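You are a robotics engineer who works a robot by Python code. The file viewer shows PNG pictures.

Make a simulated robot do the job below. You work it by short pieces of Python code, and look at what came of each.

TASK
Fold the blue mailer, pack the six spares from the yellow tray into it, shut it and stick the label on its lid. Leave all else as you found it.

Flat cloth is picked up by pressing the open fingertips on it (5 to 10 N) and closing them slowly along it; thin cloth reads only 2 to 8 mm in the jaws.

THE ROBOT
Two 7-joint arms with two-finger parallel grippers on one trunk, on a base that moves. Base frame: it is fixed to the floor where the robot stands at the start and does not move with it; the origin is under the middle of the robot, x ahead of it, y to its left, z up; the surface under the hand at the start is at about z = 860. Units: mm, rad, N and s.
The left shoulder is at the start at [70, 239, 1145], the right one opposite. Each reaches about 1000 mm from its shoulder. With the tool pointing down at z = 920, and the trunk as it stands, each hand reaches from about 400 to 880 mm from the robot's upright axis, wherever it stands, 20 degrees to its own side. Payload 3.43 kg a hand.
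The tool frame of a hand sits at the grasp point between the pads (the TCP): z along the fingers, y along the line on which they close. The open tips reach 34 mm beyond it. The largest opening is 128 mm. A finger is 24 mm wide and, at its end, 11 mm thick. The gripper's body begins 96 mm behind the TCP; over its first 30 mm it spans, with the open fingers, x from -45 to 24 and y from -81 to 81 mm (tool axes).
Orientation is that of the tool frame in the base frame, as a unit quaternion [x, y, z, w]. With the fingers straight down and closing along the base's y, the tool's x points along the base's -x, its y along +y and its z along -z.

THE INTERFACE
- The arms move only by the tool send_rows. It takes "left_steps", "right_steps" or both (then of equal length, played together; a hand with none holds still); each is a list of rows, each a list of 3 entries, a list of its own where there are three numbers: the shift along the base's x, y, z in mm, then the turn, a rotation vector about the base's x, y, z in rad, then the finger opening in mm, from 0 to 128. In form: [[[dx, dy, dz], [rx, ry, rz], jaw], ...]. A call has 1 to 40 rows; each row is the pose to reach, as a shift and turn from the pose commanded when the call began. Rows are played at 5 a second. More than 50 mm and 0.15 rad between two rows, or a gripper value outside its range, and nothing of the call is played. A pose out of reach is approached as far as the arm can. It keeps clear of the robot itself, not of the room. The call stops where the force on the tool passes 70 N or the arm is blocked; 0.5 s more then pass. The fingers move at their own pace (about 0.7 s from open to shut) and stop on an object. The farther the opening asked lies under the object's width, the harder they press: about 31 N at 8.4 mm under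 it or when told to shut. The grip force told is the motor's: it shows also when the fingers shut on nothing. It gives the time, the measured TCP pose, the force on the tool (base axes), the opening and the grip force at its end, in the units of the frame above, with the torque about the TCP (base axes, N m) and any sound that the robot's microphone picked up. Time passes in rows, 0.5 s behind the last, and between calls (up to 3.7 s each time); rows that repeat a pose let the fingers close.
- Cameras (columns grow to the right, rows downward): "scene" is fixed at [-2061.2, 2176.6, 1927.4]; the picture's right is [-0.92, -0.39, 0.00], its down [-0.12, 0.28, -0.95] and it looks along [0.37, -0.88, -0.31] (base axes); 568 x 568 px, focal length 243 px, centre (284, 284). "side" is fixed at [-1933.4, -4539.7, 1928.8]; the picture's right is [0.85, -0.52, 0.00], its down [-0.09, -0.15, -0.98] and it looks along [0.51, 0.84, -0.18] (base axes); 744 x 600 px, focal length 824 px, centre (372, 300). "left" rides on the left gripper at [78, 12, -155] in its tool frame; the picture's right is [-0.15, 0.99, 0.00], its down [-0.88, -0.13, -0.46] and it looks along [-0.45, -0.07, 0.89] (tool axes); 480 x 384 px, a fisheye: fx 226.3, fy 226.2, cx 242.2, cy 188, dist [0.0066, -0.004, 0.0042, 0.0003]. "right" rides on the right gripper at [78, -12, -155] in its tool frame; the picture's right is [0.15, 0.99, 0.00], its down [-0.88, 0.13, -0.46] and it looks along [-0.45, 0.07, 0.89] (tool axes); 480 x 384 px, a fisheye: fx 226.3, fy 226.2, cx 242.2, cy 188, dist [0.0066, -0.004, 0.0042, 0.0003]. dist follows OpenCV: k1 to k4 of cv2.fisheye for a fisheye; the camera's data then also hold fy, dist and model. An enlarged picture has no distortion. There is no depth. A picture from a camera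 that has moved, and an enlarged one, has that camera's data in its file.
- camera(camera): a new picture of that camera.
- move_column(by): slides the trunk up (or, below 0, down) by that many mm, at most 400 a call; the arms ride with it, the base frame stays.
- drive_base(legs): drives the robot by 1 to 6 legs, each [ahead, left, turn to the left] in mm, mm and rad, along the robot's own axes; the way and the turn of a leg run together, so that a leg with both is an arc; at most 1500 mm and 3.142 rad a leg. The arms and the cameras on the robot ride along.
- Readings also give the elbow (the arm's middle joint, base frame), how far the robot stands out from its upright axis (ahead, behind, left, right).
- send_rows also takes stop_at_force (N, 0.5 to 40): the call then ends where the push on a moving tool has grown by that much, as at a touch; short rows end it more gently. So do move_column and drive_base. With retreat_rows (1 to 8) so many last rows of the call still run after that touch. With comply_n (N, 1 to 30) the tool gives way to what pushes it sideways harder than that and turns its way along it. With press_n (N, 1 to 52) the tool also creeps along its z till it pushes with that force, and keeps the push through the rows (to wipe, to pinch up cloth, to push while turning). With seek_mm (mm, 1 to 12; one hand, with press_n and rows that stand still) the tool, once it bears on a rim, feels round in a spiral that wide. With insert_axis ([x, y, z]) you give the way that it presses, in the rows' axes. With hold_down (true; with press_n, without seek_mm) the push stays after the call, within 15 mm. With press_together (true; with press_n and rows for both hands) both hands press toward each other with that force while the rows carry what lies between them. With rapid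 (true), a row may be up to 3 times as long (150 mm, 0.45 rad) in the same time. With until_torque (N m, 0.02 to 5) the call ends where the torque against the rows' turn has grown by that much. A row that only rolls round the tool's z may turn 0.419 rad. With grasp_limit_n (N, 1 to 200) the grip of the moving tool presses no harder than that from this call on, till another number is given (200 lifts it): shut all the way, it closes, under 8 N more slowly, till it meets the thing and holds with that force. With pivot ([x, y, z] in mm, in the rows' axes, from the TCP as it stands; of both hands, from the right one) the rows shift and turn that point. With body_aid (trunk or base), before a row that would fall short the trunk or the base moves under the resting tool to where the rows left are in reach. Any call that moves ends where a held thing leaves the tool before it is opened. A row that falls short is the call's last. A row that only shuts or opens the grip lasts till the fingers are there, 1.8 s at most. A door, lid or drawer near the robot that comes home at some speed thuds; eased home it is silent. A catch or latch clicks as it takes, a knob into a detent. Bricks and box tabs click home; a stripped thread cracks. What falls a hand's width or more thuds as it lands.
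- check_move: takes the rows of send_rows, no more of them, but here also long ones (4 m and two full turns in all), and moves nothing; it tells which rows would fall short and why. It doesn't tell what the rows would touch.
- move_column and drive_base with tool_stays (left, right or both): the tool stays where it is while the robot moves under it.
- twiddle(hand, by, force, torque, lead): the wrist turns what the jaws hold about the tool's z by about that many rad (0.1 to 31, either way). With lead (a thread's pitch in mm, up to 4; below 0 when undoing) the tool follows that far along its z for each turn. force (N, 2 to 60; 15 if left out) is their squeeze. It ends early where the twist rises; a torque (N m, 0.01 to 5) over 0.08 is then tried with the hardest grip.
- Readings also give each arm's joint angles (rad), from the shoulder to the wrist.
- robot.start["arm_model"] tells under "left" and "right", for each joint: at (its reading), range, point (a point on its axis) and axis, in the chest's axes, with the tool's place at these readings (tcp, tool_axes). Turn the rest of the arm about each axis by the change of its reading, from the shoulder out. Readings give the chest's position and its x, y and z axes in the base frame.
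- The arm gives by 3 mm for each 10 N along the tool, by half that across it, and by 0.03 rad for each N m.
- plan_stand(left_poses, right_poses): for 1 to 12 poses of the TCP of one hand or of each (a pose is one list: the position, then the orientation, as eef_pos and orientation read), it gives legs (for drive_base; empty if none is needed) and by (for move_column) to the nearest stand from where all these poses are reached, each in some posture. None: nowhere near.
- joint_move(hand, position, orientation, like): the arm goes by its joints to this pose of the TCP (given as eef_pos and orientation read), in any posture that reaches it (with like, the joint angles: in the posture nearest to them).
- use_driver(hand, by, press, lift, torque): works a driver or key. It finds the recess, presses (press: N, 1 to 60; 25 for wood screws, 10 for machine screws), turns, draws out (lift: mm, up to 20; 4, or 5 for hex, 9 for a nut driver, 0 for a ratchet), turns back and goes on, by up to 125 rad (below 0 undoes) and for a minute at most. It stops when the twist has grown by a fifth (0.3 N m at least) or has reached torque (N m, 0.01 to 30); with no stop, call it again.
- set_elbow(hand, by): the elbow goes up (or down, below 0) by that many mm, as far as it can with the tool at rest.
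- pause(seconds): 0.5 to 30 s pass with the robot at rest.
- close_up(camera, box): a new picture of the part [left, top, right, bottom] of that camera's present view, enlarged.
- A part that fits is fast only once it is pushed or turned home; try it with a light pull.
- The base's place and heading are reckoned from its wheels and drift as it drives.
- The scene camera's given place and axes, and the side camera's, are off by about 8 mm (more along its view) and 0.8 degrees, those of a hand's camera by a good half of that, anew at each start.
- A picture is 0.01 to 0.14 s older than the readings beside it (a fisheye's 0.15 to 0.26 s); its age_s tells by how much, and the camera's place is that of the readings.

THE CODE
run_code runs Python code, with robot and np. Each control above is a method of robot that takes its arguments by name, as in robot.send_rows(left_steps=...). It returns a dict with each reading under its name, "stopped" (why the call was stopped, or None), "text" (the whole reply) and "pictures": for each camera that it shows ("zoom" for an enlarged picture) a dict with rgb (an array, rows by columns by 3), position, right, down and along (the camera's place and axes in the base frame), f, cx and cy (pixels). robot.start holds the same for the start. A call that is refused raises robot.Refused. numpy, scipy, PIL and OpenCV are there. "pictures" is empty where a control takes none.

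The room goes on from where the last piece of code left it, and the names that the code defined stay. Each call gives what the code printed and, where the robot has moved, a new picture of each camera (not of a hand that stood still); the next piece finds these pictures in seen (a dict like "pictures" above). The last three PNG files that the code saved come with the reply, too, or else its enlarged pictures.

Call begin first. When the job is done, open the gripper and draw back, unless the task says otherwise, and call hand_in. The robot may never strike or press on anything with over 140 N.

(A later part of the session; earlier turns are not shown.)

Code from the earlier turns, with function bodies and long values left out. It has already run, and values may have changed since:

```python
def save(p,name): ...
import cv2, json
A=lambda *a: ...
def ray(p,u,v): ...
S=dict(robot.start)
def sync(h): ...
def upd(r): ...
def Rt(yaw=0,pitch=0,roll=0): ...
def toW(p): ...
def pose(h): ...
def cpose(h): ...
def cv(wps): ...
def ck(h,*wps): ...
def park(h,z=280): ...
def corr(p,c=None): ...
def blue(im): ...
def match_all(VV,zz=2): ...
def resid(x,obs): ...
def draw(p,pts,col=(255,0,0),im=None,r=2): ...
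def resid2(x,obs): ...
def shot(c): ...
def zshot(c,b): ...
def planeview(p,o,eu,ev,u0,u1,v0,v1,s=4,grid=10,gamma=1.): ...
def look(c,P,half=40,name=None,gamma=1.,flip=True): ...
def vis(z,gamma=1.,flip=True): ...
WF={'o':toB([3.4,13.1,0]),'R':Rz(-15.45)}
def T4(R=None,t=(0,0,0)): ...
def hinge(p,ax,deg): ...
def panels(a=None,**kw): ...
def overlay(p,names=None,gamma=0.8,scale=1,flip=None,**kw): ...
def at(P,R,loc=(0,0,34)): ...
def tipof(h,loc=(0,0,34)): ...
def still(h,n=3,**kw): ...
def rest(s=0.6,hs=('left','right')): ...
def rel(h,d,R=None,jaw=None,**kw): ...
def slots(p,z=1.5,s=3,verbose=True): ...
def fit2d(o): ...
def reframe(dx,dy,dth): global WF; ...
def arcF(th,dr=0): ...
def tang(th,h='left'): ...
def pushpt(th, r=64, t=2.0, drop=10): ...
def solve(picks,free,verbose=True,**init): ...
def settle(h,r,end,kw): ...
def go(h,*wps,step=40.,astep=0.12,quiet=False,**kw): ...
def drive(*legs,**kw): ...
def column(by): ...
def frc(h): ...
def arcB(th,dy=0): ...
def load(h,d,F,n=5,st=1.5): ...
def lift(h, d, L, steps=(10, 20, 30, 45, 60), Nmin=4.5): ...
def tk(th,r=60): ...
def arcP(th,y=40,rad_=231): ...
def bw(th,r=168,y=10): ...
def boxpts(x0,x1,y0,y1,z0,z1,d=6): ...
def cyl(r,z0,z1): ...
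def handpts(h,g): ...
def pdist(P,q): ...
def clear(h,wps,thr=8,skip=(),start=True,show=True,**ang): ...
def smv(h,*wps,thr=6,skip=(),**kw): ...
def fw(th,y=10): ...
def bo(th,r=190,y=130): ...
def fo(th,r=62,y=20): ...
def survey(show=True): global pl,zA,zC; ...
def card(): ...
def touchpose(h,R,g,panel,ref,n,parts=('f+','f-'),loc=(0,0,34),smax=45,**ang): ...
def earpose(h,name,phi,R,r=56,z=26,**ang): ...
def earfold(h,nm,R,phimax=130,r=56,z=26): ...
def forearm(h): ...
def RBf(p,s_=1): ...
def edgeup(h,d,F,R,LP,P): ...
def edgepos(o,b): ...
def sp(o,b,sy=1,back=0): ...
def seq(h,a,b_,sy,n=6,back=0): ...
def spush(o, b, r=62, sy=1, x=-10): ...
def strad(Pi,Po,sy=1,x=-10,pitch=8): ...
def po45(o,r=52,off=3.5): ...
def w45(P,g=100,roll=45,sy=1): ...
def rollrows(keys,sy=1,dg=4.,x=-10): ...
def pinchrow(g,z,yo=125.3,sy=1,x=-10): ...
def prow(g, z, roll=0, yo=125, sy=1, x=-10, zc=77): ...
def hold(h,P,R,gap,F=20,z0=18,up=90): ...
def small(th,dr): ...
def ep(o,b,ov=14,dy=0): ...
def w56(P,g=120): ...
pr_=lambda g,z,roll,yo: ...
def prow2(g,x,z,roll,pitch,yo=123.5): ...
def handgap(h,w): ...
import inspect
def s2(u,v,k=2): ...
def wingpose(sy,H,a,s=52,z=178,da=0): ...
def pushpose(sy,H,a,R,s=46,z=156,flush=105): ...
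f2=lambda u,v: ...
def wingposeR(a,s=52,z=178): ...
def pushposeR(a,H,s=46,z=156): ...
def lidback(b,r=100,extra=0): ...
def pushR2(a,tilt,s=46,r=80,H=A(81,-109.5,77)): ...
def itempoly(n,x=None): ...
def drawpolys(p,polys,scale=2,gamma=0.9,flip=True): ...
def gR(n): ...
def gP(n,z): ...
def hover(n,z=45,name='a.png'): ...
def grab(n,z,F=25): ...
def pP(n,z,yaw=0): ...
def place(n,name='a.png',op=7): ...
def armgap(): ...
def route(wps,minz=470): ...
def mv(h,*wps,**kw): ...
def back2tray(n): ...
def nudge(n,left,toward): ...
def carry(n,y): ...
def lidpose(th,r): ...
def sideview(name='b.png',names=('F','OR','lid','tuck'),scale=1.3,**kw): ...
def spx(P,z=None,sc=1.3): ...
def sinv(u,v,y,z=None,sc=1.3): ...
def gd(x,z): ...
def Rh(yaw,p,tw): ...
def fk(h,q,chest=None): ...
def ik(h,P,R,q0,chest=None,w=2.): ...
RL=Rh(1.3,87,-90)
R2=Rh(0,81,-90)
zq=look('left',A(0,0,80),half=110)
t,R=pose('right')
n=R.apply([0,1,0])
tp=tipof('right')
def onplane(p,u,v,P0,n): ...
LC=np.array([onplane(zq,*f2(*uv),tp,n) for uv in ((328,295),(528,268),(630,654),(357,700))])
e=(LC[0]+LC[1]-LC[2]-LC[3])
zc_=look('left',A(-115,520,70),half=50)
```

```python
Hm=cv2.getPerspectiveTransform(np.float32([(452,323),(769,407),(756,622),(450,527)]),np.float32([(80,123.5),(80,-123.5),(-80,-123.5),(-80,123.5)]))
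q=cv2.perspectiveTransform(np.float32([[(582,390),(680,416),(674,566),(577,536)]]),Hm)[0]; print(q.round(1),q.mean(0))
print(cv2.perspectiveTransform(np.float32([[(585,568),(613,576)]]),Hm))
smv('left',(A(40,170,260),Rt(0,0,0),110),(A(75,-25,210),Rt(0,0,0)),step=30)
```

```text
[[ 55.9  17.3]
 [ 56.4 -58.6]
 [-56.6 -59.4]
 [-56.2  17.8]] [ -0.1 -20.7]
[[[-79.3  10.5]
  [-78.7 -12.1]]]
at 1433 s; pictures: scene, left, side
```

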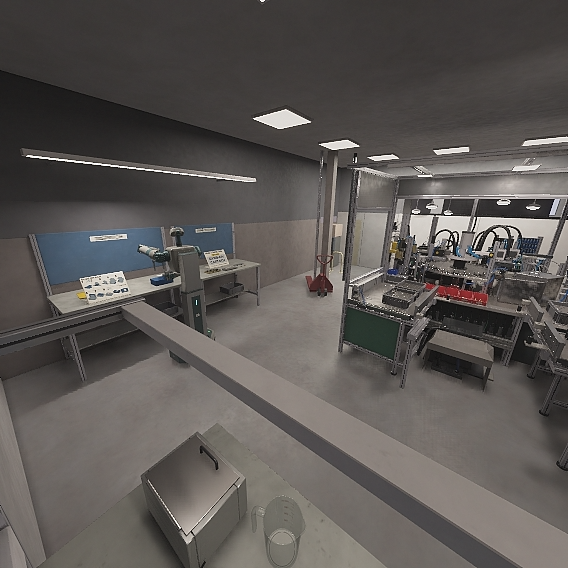

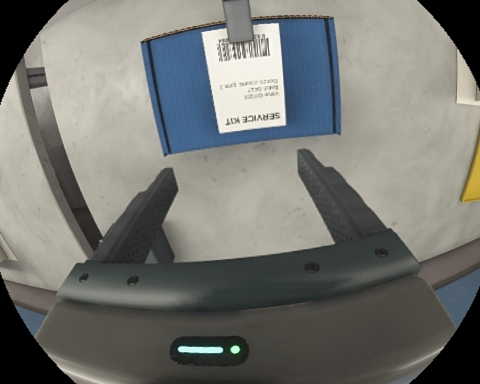

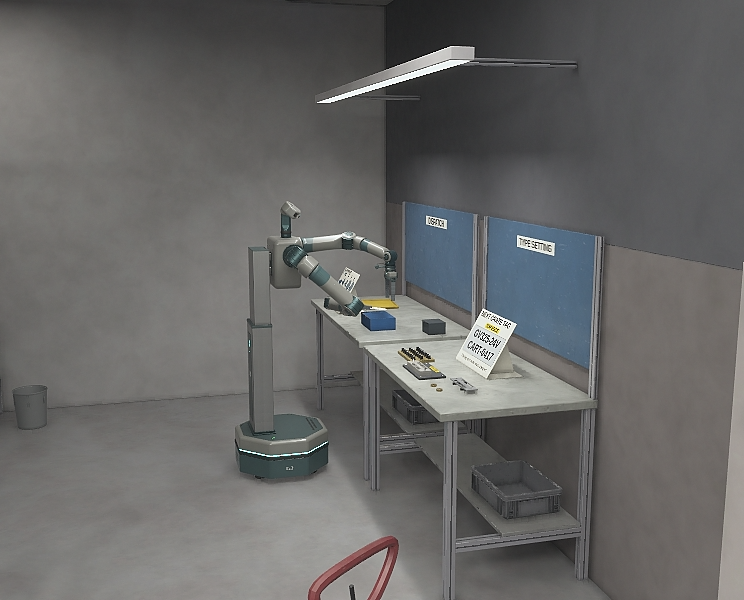

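```python
sync('right'); p,R=cpose('right'); print(tipof('right'))
tgt=A(-38.3,-25,101)
ck('right',(at(tgt,R2),R2),(at(tgt+A(0,0,-12),R2),R2),(at(tgt+A(-50,0,0),R2),R2))
mv('right',(at(tgt+A(0,0,15),R2),R2),(at(tgt,R2),R2),step=4,stop_at_force=3)
print(tipof('right'),toW(S['right_elbow']),S['right_joint angles'])
zq=look('left',A(0,-10,80),half=110); save(overlay(zq,names=['F','SL','SR','lid'],scale=2),'a.png')
zs=sideview(names=None)
```

```text
[-42.5  -3.  123.9]
every row is in reach
right W [-70.9 -23.9 108.1] F [-0.2 -0.2  0.3] T [0.04, 0.01, 0.01] gap 0.0 grip 29.0
[-37.3 -23.8 103. ] [-274.6 -358.4  175.6] [0.75, 0.361, -1.705, 2.014, -0.721, -1.724, 0.045]
at 1436 s; pictures: scene, right, side, a.png, b.png
```

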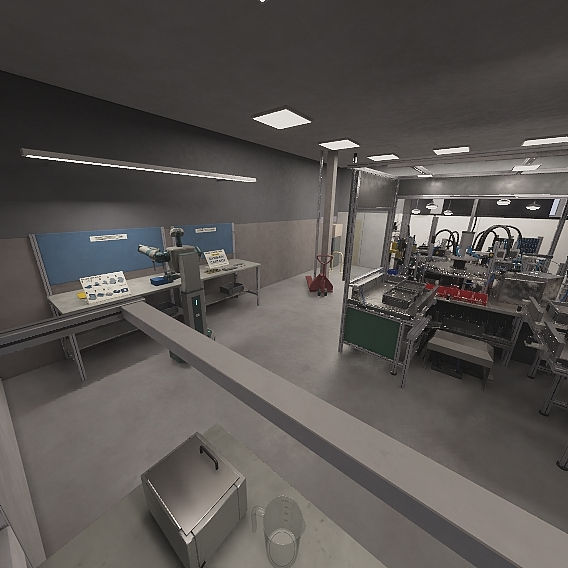

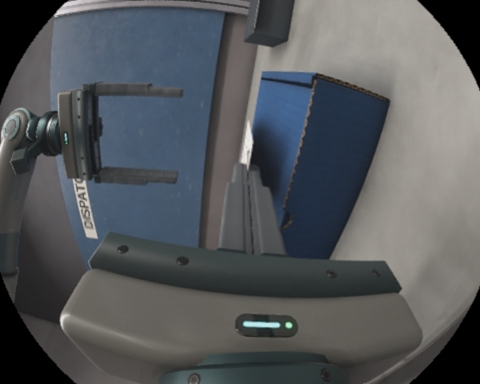

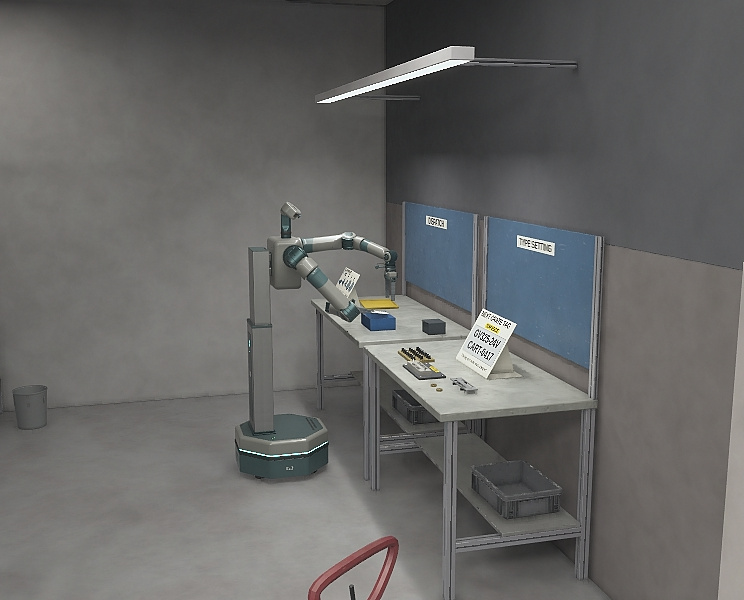

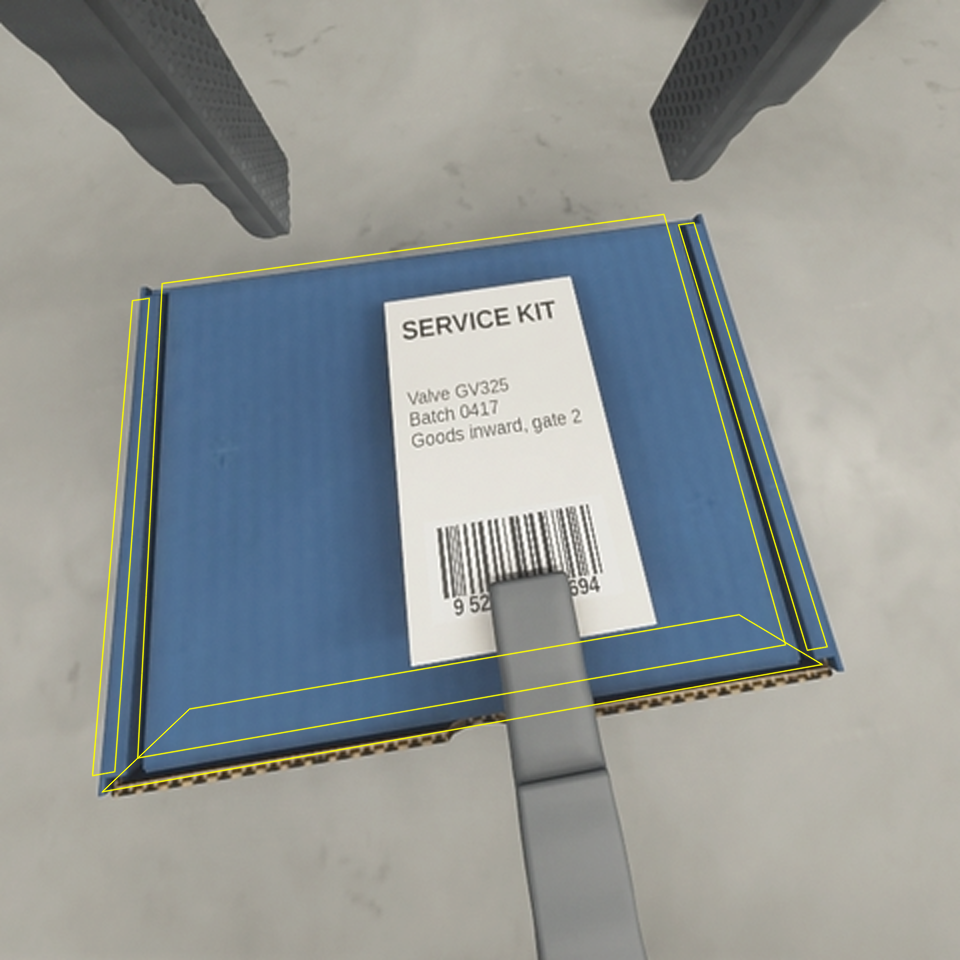

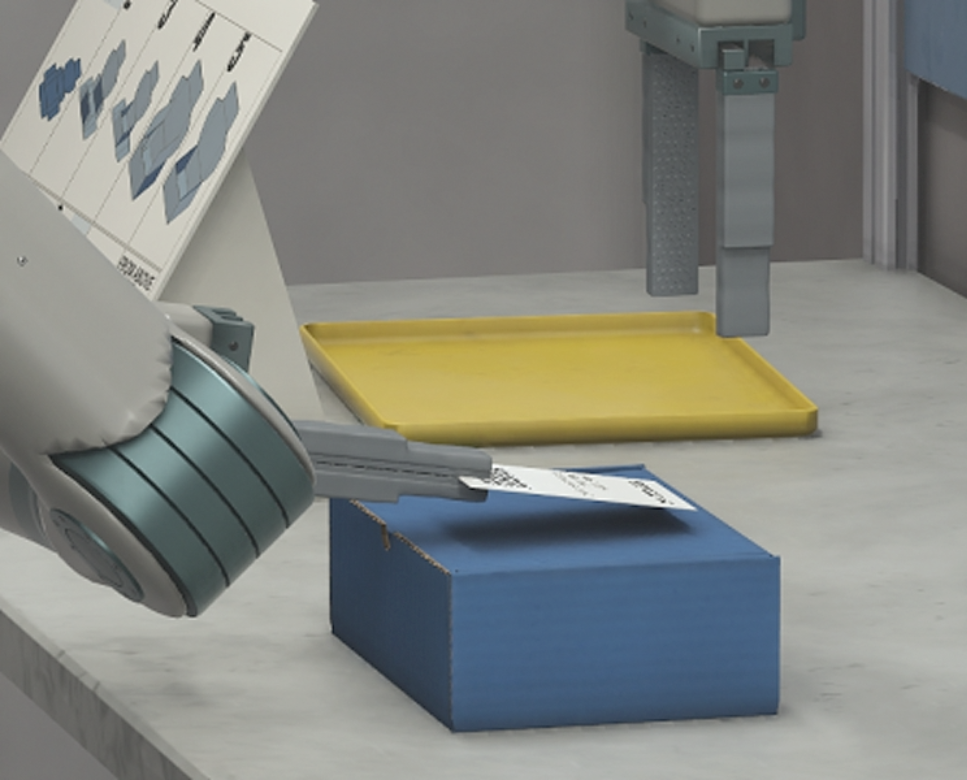

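```python
o=solve([(zq,*f2(145,289),'OL',2),(zq,*f2(700,216),'OR',2),(zq,*f2(101,794),'OL',1),(zq,*f2(842,669),'OR',1)],['dx','dy','dth'])
t,R=pose('right'); n=R.apply([0,1,0]); tp=tipof('right')
LC=np.array([onplane(zq,*f2(*uv),tp,n) for uv in ((384,303),(570,277),(657,623),(411,666))]); print(LC.round(1),LC.mean(0).round(1),tp)
e=(LC[0]+LC[1]-LC[2]-LC[3]); print('yaw',np.degrees(np.arctan2(e[1],e[0])))
cen=A((LC[0,0]+LC[1,0])/2-57,LC[:,1].mean(),0); corr=A(o['dx']+0.5,o['dy']-20.5,0)-cen; print('corr',corr)
p,R=cpose('right')
mv('right',(p+corr+A(0,0,-4),R),step=1.5,stop_at_force=2)
for i in range(8):
    p,R=cpose('right'); r=mv('right',(p+A(0,0,-1.5),R,None,3),quiet=True)
    T=WF['R'].inv().apply(S['right_wrist_torque']); print(tipof('right').round(1),frc('right'),T.round(2))
    if T[1]<-0.09: break
zs=sideview(names=None)
```

```text
{'dx': -1.4, 'dy': -3.7, 'dth': -0.4} res [ 1.1 -0.8 -0.8 -0.6  0.3  0.7 -0.5  0.5]
[[ 56.9  15.5  88.7]
 [ 56.7 -60.7  88.8]
 [-55.8 -61.  105.8]
 [-56.   15.4 105.8]] [  0.5 -22.7  97.3] [-37.3 -23.8 103. ]
yaw 0.12068808084065714
corr [-0.7 -1.5  0. ]
right W [-71.  -25.3 105.1] F [0.1 0.3 0.2] T [-0.0, 0.01, 0.0] gap 0.0 grip 29.1
[-37.5 -25.7  98.4] [0.4 0.2 0.1] [-0. -0.  0.]
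[-36.1 -25.9  94.8] [-0.1 -1.  -0.2] [0. 0. 0.]
[-37.9 -23.7  93.8] [0.7 1.1 0.1] [-0.   0.  -0.1]
[-37.3 -24.3  93. ] [-0.1  0.7  0.8] [ 0.  0. -0.]
[-37.2 -24.5  92.1] [0.2 0.1 0.6] [-0.  -0.1 -0. ]
[-36.9 -23.2  92.1] [ 0.7 -0.5  1.8] [-0.  -0.1  0. ]
Traceback (most recent call last):
  File "code184", line 13, in <module>
    zs=sideview(names=None)
  File "code160", line 4, in sideview
    z=dict(zshot('side',SB)); z['cx']+=43; z['cy']+=21.7
           ~~~~~^^^^^^^^^^^
  File "code14", line 14, in zshot
    def zshot(c,b): return corr(_zshot(c,b))
                           ~~~~^^^^^^^^^^^^^
TypeError: 'numpy.ndarray' object is not callable
at 1442 s; pictures: scene, right, side, 1500_zoom.png
```

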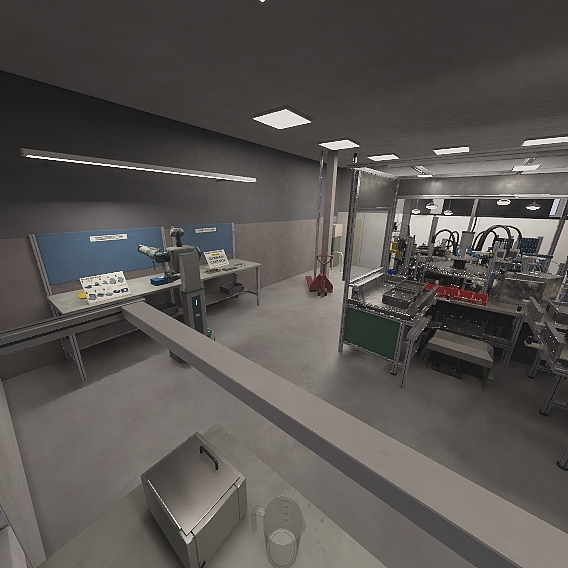

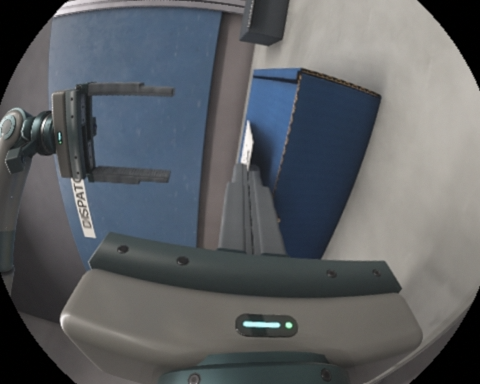

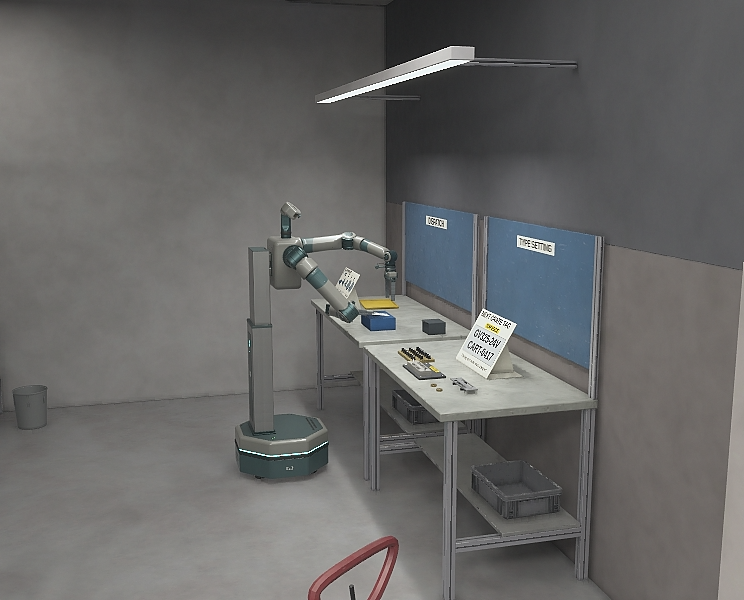

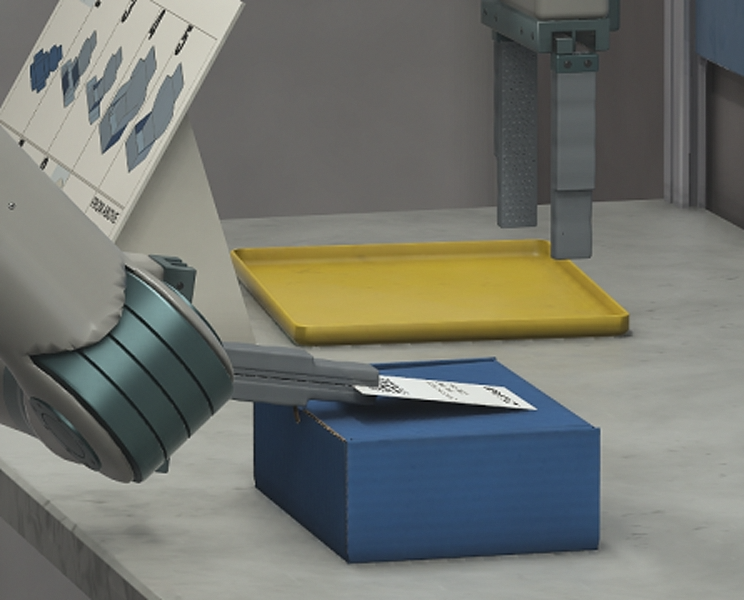

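```python
import linecache
allsrc={k:''.join(v[2]) for k,v in linecache.cache.items() if k.startswith('code') and len(v)>2}
import ast
tree=ast.parse(allsrc['code12'])
for nd in tree.body:
    if isinstance(nd,ast.FunctionDef) and nd.name=='corr':
        s_=ast.get_source_segment(allsrc['code12'],nd); print(s_); exec(s_,globals())
Rd=Rt(0,0,0)
# left tips: near edge of the pads 15 mm inside the label's far edge
PLx,PLy=57-15+12,-24
smv('left',(at(A(PLx,PLy,130),Rd),Rd,28),(at(A(PLx,PLy,92),Rd),Rd),step=15)
zq=look('left',A(30,-24,80),half=90); save(cv2.resize(vis(zq,0.9,True),None,fx=2,fy=2,interpolation=cv2.INTER_CUBIC),'a.png')
zs=sideview(names=None)
```

```text
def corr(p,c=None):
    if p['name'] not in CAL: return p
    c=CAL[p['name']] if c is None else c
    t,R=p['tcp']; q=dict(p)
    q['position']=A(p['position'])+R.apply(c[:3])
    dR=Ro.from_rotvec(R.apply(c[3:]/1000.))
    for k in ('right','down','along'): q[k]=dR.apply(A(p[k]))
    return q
at 1445 s; pictures: scene, left, side, a.png, b.png
```

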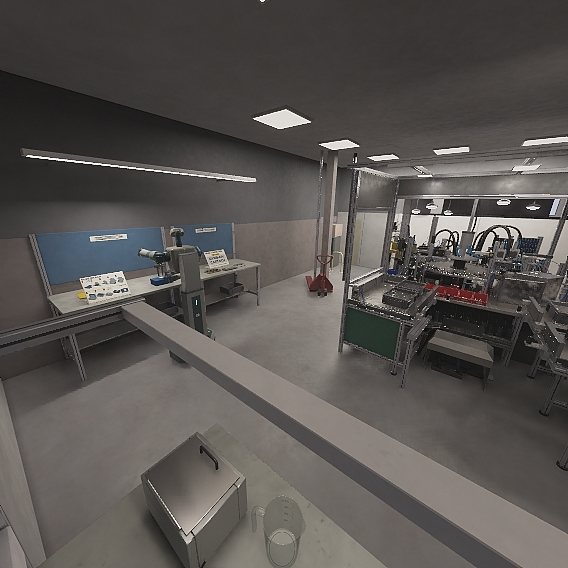

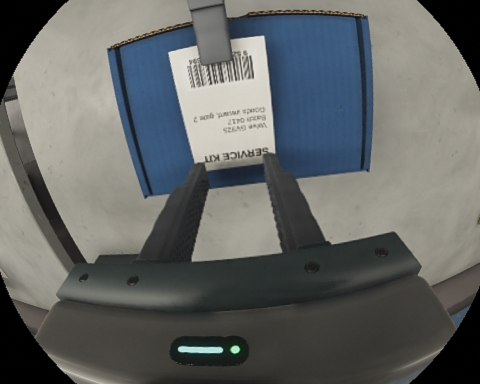

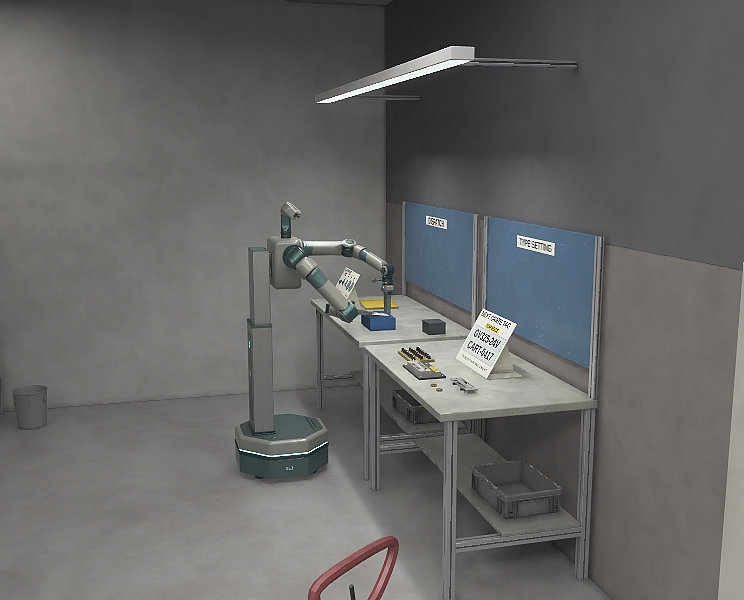

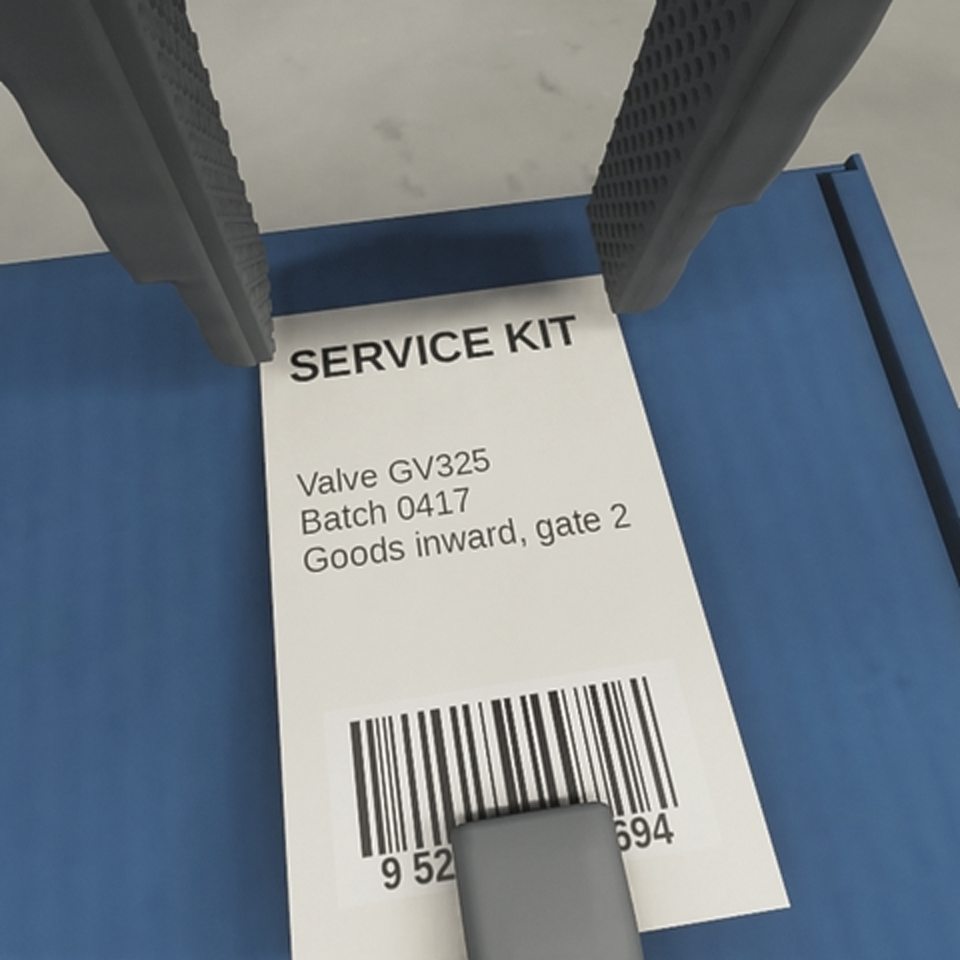

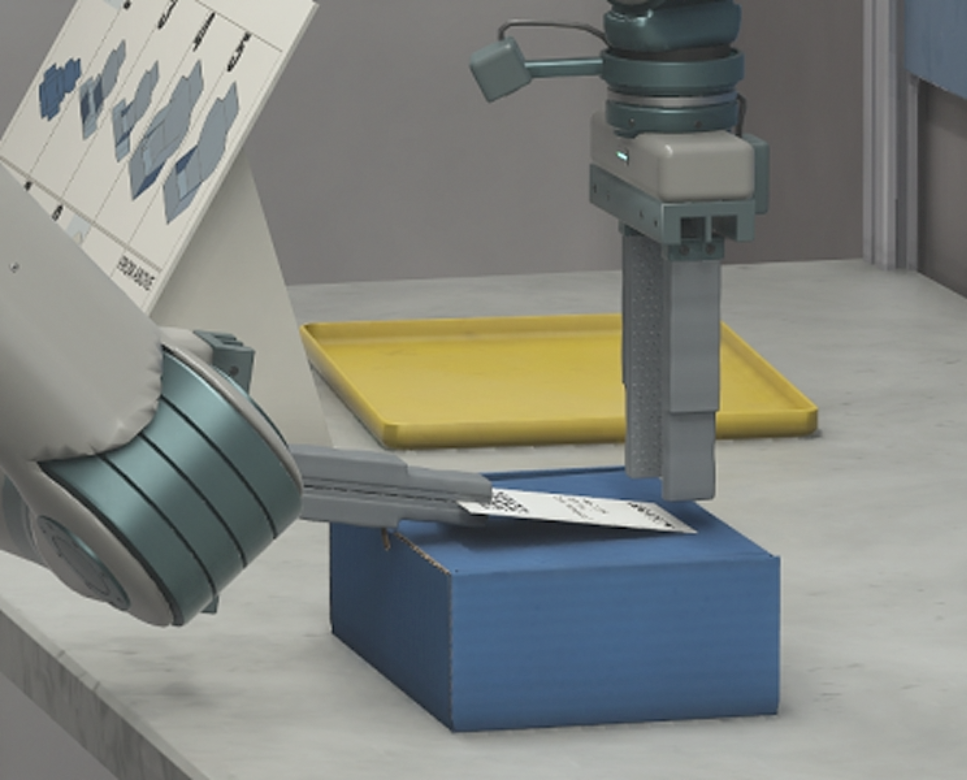

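```python
print(S['left_finger_gap'])
mv('left',(None,None,28,6),grasp_limit_n=200)
mv('left',(at(A(PLx,PLy,84),Rd),Rd),step=2,stop_at_force=2,quiet=True)
for i in range(10):
    p,R=cpose('left'); mv('left',(p+A(0,0,-1),R,None,3),quiet=True); f=frc('left'); print(tipof('left').round(1),f)
    if f[2]>2.0: break
```

```text
72.8
left W [ 55.  -23.1 126.5] F [0.1 0.  0.2] T [-0.0, -0.03, 0.04] gap 27.9 grip 0.1
[ 51.2 -23.8  82.9] [1.  0.7 0.5]
[ 52.4 -23.9  81. ] [ 0.3 -0.4  0.4]
[ 52.2 -24.9  80.9] [ 0.6  0.5 -0.2]
[ 52.3 -24.9  80.7] [ 0.  -1.1  0.8]
[ 52.5 -24.9  80.6] [-0.9  0.2  2.9]
at 1453 s; pictures: scene, left, side
```

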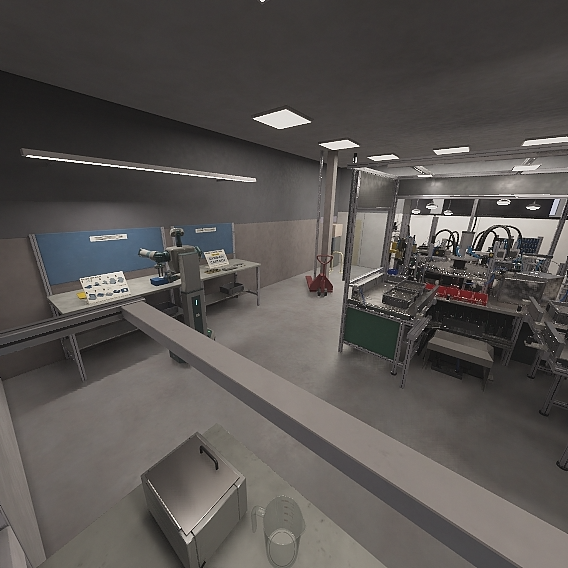

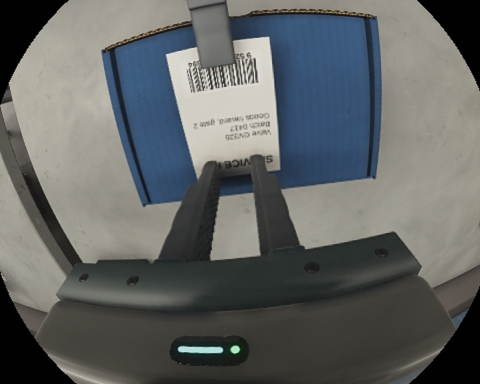

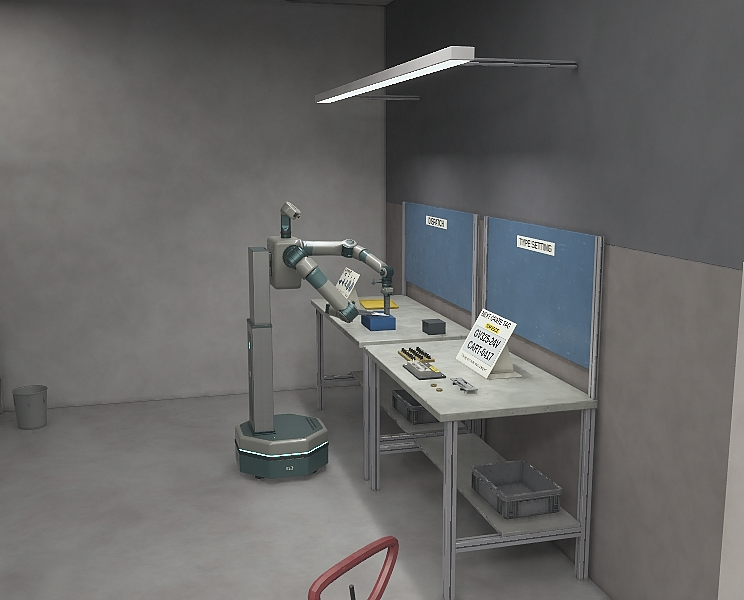

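```python
still('left',4,press_n=3,hold_down=True,insert_axis=[0,0,-1])
p,R=cpose('right'); ax=R.apply([0,0,1])
mv('right',(p+A(0,0,3.5),R,6,4))
still('right',3,quiet=True); print(tipof('right'),frc('right'),frc('left'))
p,R=cpose('right')
r=mv('right',(p+A(-12,0,0.5),R),step=1.5,stop_at_force=5); print(frc('left'))
zs=sideview(name='a.png',names=None)
r=mv('right',(p+A(-26,0,0.5),R),step=1.5,stop_at_force=5); print(frc('left'),tipof('left'))
zs=sideview(names=None)
```

```text
left W [ 52.4 -24.8 114.6] F [-0.3 -0.8  1.7] T [-0.0, 0.05, 0.0] gap 27.9 grip 0.1
right W [-71.  -24.3  99.1] F [ 0.2  0.2 -0.6] T [0.03, 0.01, -0.03] gap 6.0 grip 0.4
[-37.1 -24.   94. ] [ 0.  -0.1 -0.5] [-0.2  0.7  2.8]
right W [-82.7 -25.3  99.7] F [ 0.3  0.2 -0.7] T [0.01, 0.0, 0.02] gap 6.0 grip 0.3
[-0.3  0.7  3. ]
right W [-96.4 -24.   99.6] F [-0.3  0.1 -0.4] T [0.02, 0.06, -0.01] gap 6.0 grip 0.0
[-1.5 -0.2  2.4] [ 52.7 -25.5  78.1]
at 1460 s; pictures: scene, right, side, a.png, b.png
```

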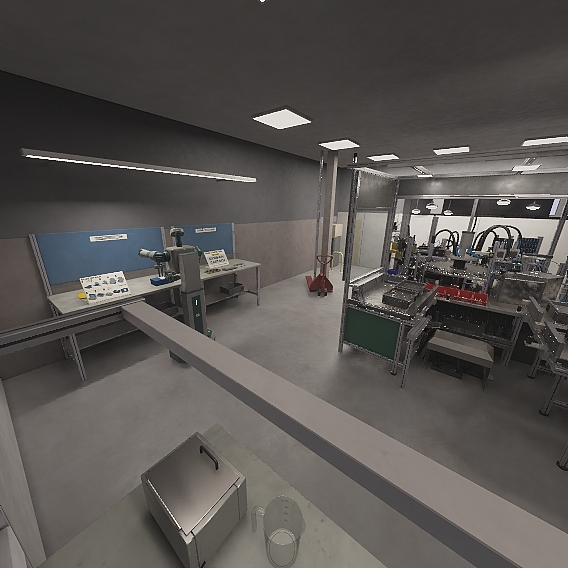

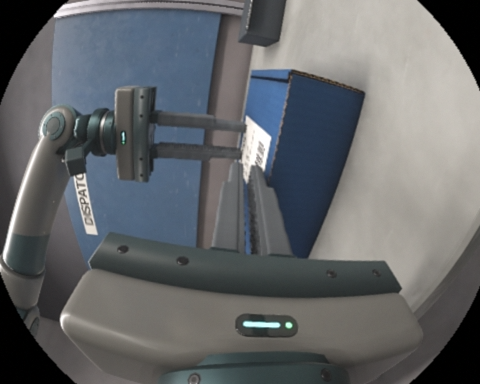

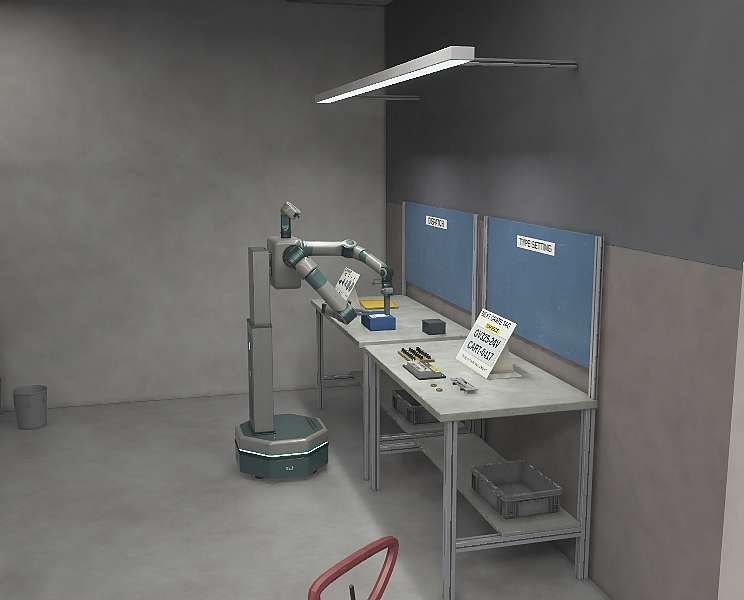

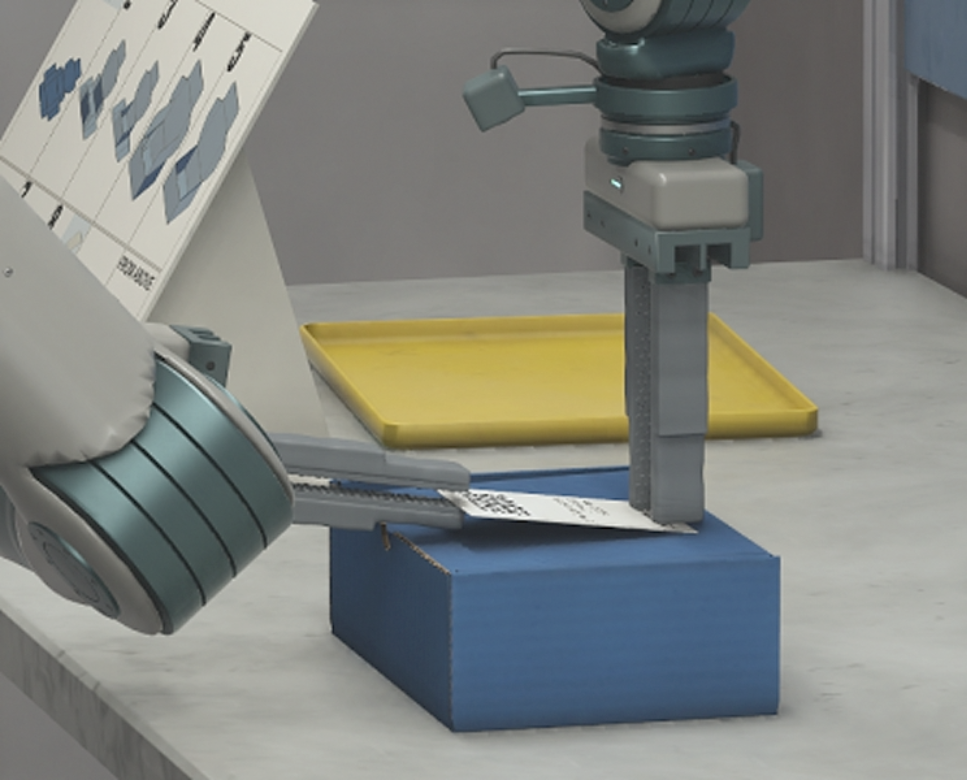

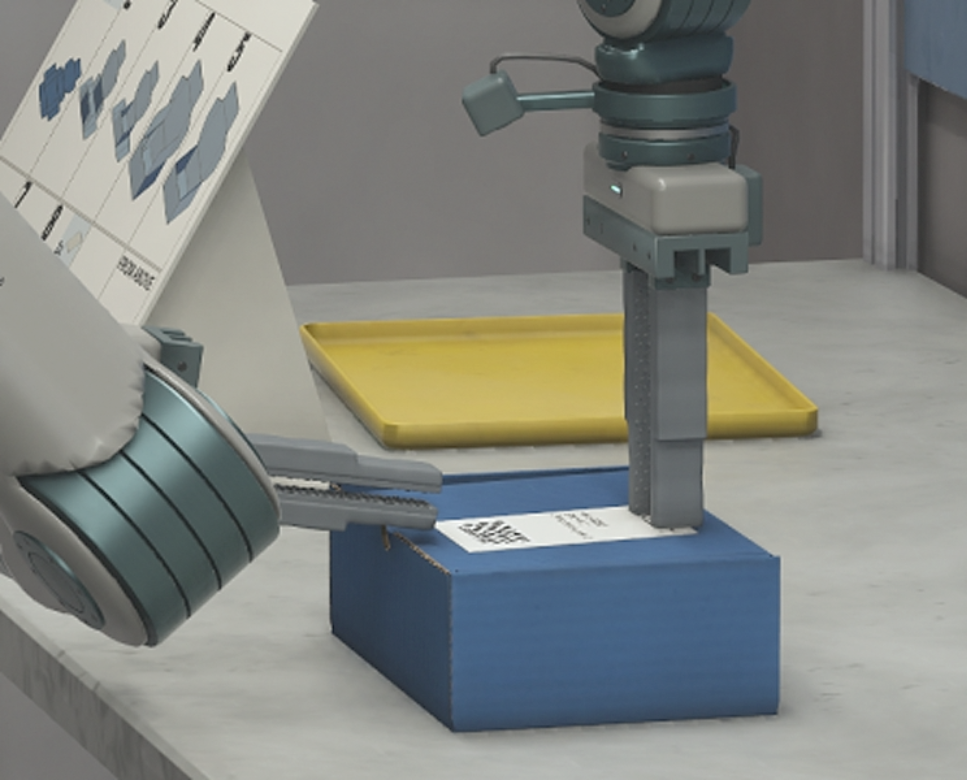

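```python
p,R=cpose('right')
mv('right',(p+A(-6,0,35),R),step=8,quiet=True)
ck('right',(A(-80,-150,200),R2),(A(-20,-270,230),Rh(0,70,-90)))
smv('right',(A(-80,-150,200),R2),(A(-20,-270,230),Rh(0,70,-90),60),step=25)
still('left',8,press_n=12,insert_axis=[0,0,-1]); sync('left')
def lidz(x): return 74.9+ (x+26)*0.035+0.6
def pressat(x,gap,F=12):
    p,R=cpose('left'); mv('left',(A(p[0],p[1],lidz(60)+34+10),Rd),step=4,quiet=True)
    mv('left',(at(A(x,PLy,lidz(x+12)+8),Rd),Rd,gap,5),quiet=True)
    mv('left',(at(A(x,PLy,lidz(x+12)-3),Rd),Rd),step=1.5,stop_at_force=2.5,quiet=True)
    still('left',10,press_n=F,insert_axis=[0,0,-1],quiet=True); print(x,gap,tipof('left').round(1),frc('left'),S['left_finger_gap']); sync('left')
pressat(0,20)
pressat(42,48)
zs=sideview(names=None)
```

```text
every row is in reach
left W [ 52.7 -25.8 111.8] F [-2.9  1.7 11.1] T [-0.01, 0.03, 0.03] gap 27.3 grip 0.0
left W [  0.3 -24.8 110. ] F [-0.5 -0.4 -0.1] T [-0.02, 0.0, 0.0] gap 19.7 grip 0.2
STOPPED stopped in row 8 (left hand): the force on the tool changed by as much as was asked; the commanded pose now lies on the row's line, as far along as the tool got
0 20 [  0.4 -24.4  75.7] [-3.   1.9 13.5] 19.7
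left W [ 42.6 -23.  111.9] F [ 0.7 -0.3  6. ] T [-0.13, -0.13, -0.03] gap 47.4 grip 0.1
STOPPED stopped in row 8 (left hand): the force on the tool changed by as much as was asked; the commanded pose now lies on the row's line, as far along as the tool got
42 48 [ 42.5 -23.1  77.5] [-2.   4.  12.7] 47.6
at 1482 s; pictures: scene, right, left, side, b.png
```

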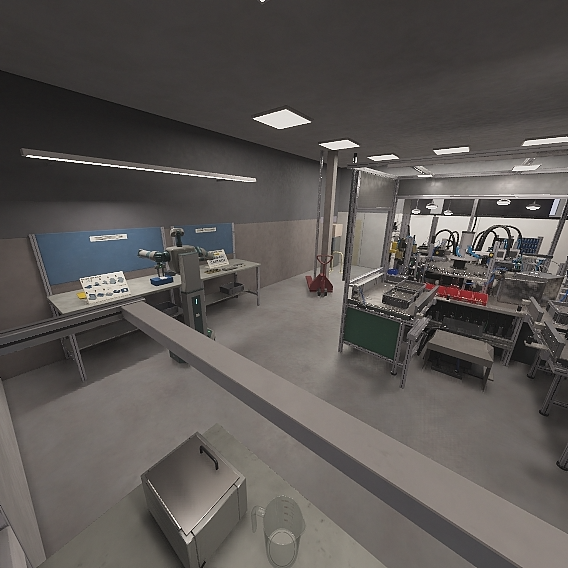

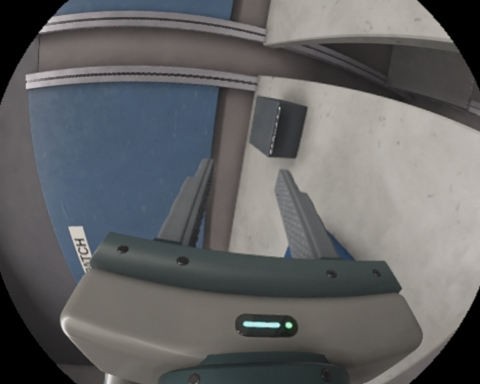

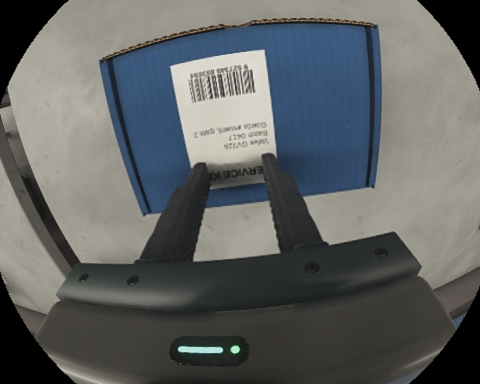

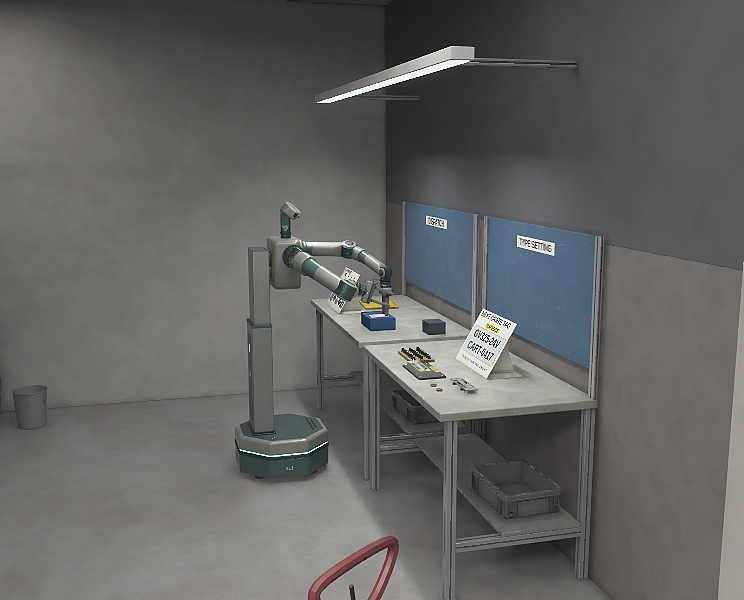

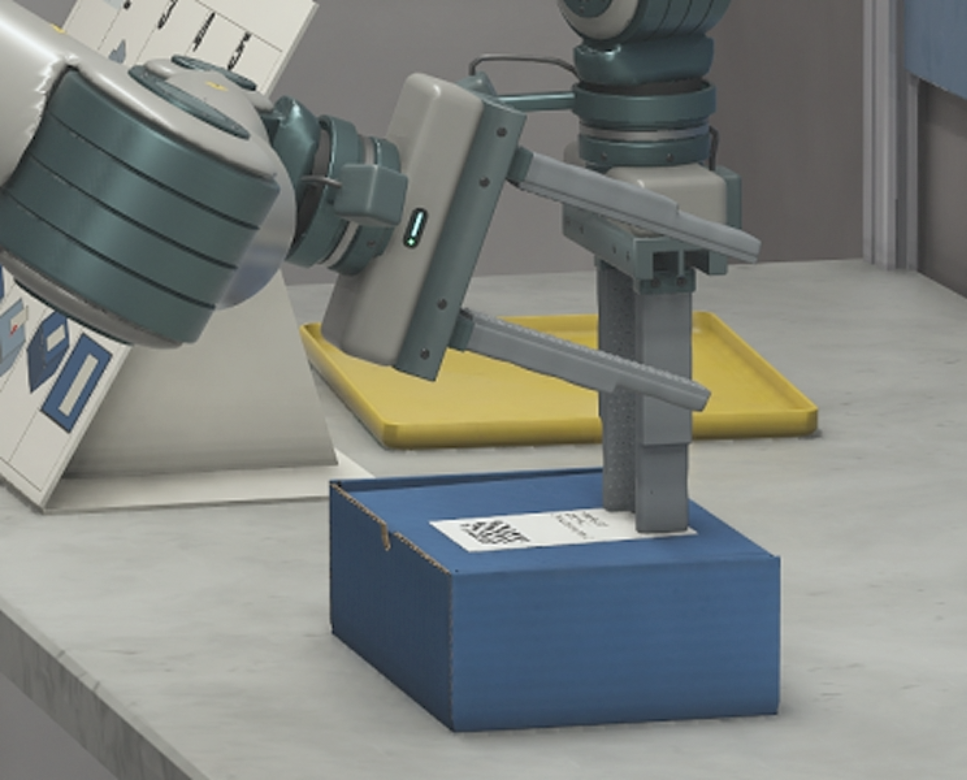

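```python
for x,g in ((20,48),(-2,48),(-24,48),(-45,48),(-45,14),(-22,14),(22,14),(43,14)):
    pressat(x,g)
p,R=cpose('left'); mv('left',(p+A(0,0,14),Rd),step=4,quiet=True)
smv('left',(A(60,-24,205),Rd,110),step=20,skip=('lid',))
zq=look('left',A(0,-5,78),half=110); save(cv2.resize(vis(zq,0.9,True),None,fx=2,fy=2,interpolation=cv2.INTER_CUBIC),'a.png')
```

```text
left W [ 20.7 -23.2 111.8] F [-0.2 -0.1 -0.1] T [0.0, 0.0, 0.01] gap 47.7 grip 0.0
STOPPED stopped in row 7 (left hand): the force on the tool changed by as much as was asked; the commanded pose now lies on the row's line, as far along as the tool got
20 48 [ 20.6 -23.1  77.3] [-2.1  2.5 12.6] 47.8
left W [ -0.5 -24.1 111. ] F [ 0.2  0.4 -0.4] T [0.01, 0.0, -0.01] gap 47.7 grip 0.0
STOPPED stopped in row 8 (left hand): the force on the tool changed by as much as was asked; the commanded pose now lies on the row's line, as far along as the tool got
-2 48 [ -0.7 -25.   76.6] [-2.1  1.5 12.8] 47.8
left W [-22.7 -24.1 110.1] F [ 0.1 -0.3  0. ] T [-0.0, -0.03, -0.01] gap 47.7 grip 0.1
STOPPED stopped in row 5 (left hand): the force on the tool changed by as much as was asked; the commanded pose now lies on the row's line, as far along as the tool got
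-24 48 [-22.8 -24.   75.6] [ 0.3  1.8 12. ] 47.7
left W [-45.8 -25.  109.8] F [ 0.3 -0.1 -0.2] T [0.0, -0.01, 0.03] gap 47.7 grip 0.1
STOPPED stopped in row 8 (left hand): the force on the tool changed by as much as was asked; the commanded pose now lies on the row's line, as far along as the tool got
-45 48 [-45.9 -24.7  75.3] [-1.8  1.9 11.9] 47.7
left W [-45.3 -23.5 109.3] F [0.1 1.1 1.1] T [-0.04, 0.02, 0.01] gap 13.5 grip 0.0
STOPPED stopped in row 8 (left hand): the force on the tool changed by as much as was asked; the commanded pose now lies on the row's line, as far along as the tool got
-45 14 [-45.1 -23.4  74.8] [-1.9 -0.2 12.3] 13.7
left W [-21.9 -23.9 109.1] F [-0.8 -0.2  1.6] T [-0.01, -0.02, 0.01] gap 13.6 grip 0.0
STOPPED stopped in row 8 (left hand): the force on the tool changed by as much as was asked; the commanded pose now lies on the row's line, as far along as the tool got
-22 14 [-22.1 -23.8  74.7] [-2.2  2.7 11. ] 13.6
left W [ 19.9 -23.6 111.9] F [ 1.1 -0.2  0.5] T [-0.02, -0.04, -0.01] gap 13.6 grip 0.0
STOPPED stopped in row 9 (left hand): the force on the tool changed by as much as was asked; the commanded pose now lies on the row's line, as far along as the tool got
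22 14 [ 20.7 -24.5  76.9] [-3.6  2.5 12.2] 13.9
left W [ 42.9 -23.1 111.3] F [-0.2  0.6  0.3] T [-0.01, -0.0, 0.01] gap 13.7 grip 0.1
STOPPED stopped in row 7 (left hand): the force on the tool changed by as much as was asked; the commanded pose now lies on the row's line, as far along as the tool got
43 14 [ 43.2 -23.1  76.8] [-3.1  2.3 13.1] 13.7
at 1540 s; pictures: scene, left, side, a.png
```

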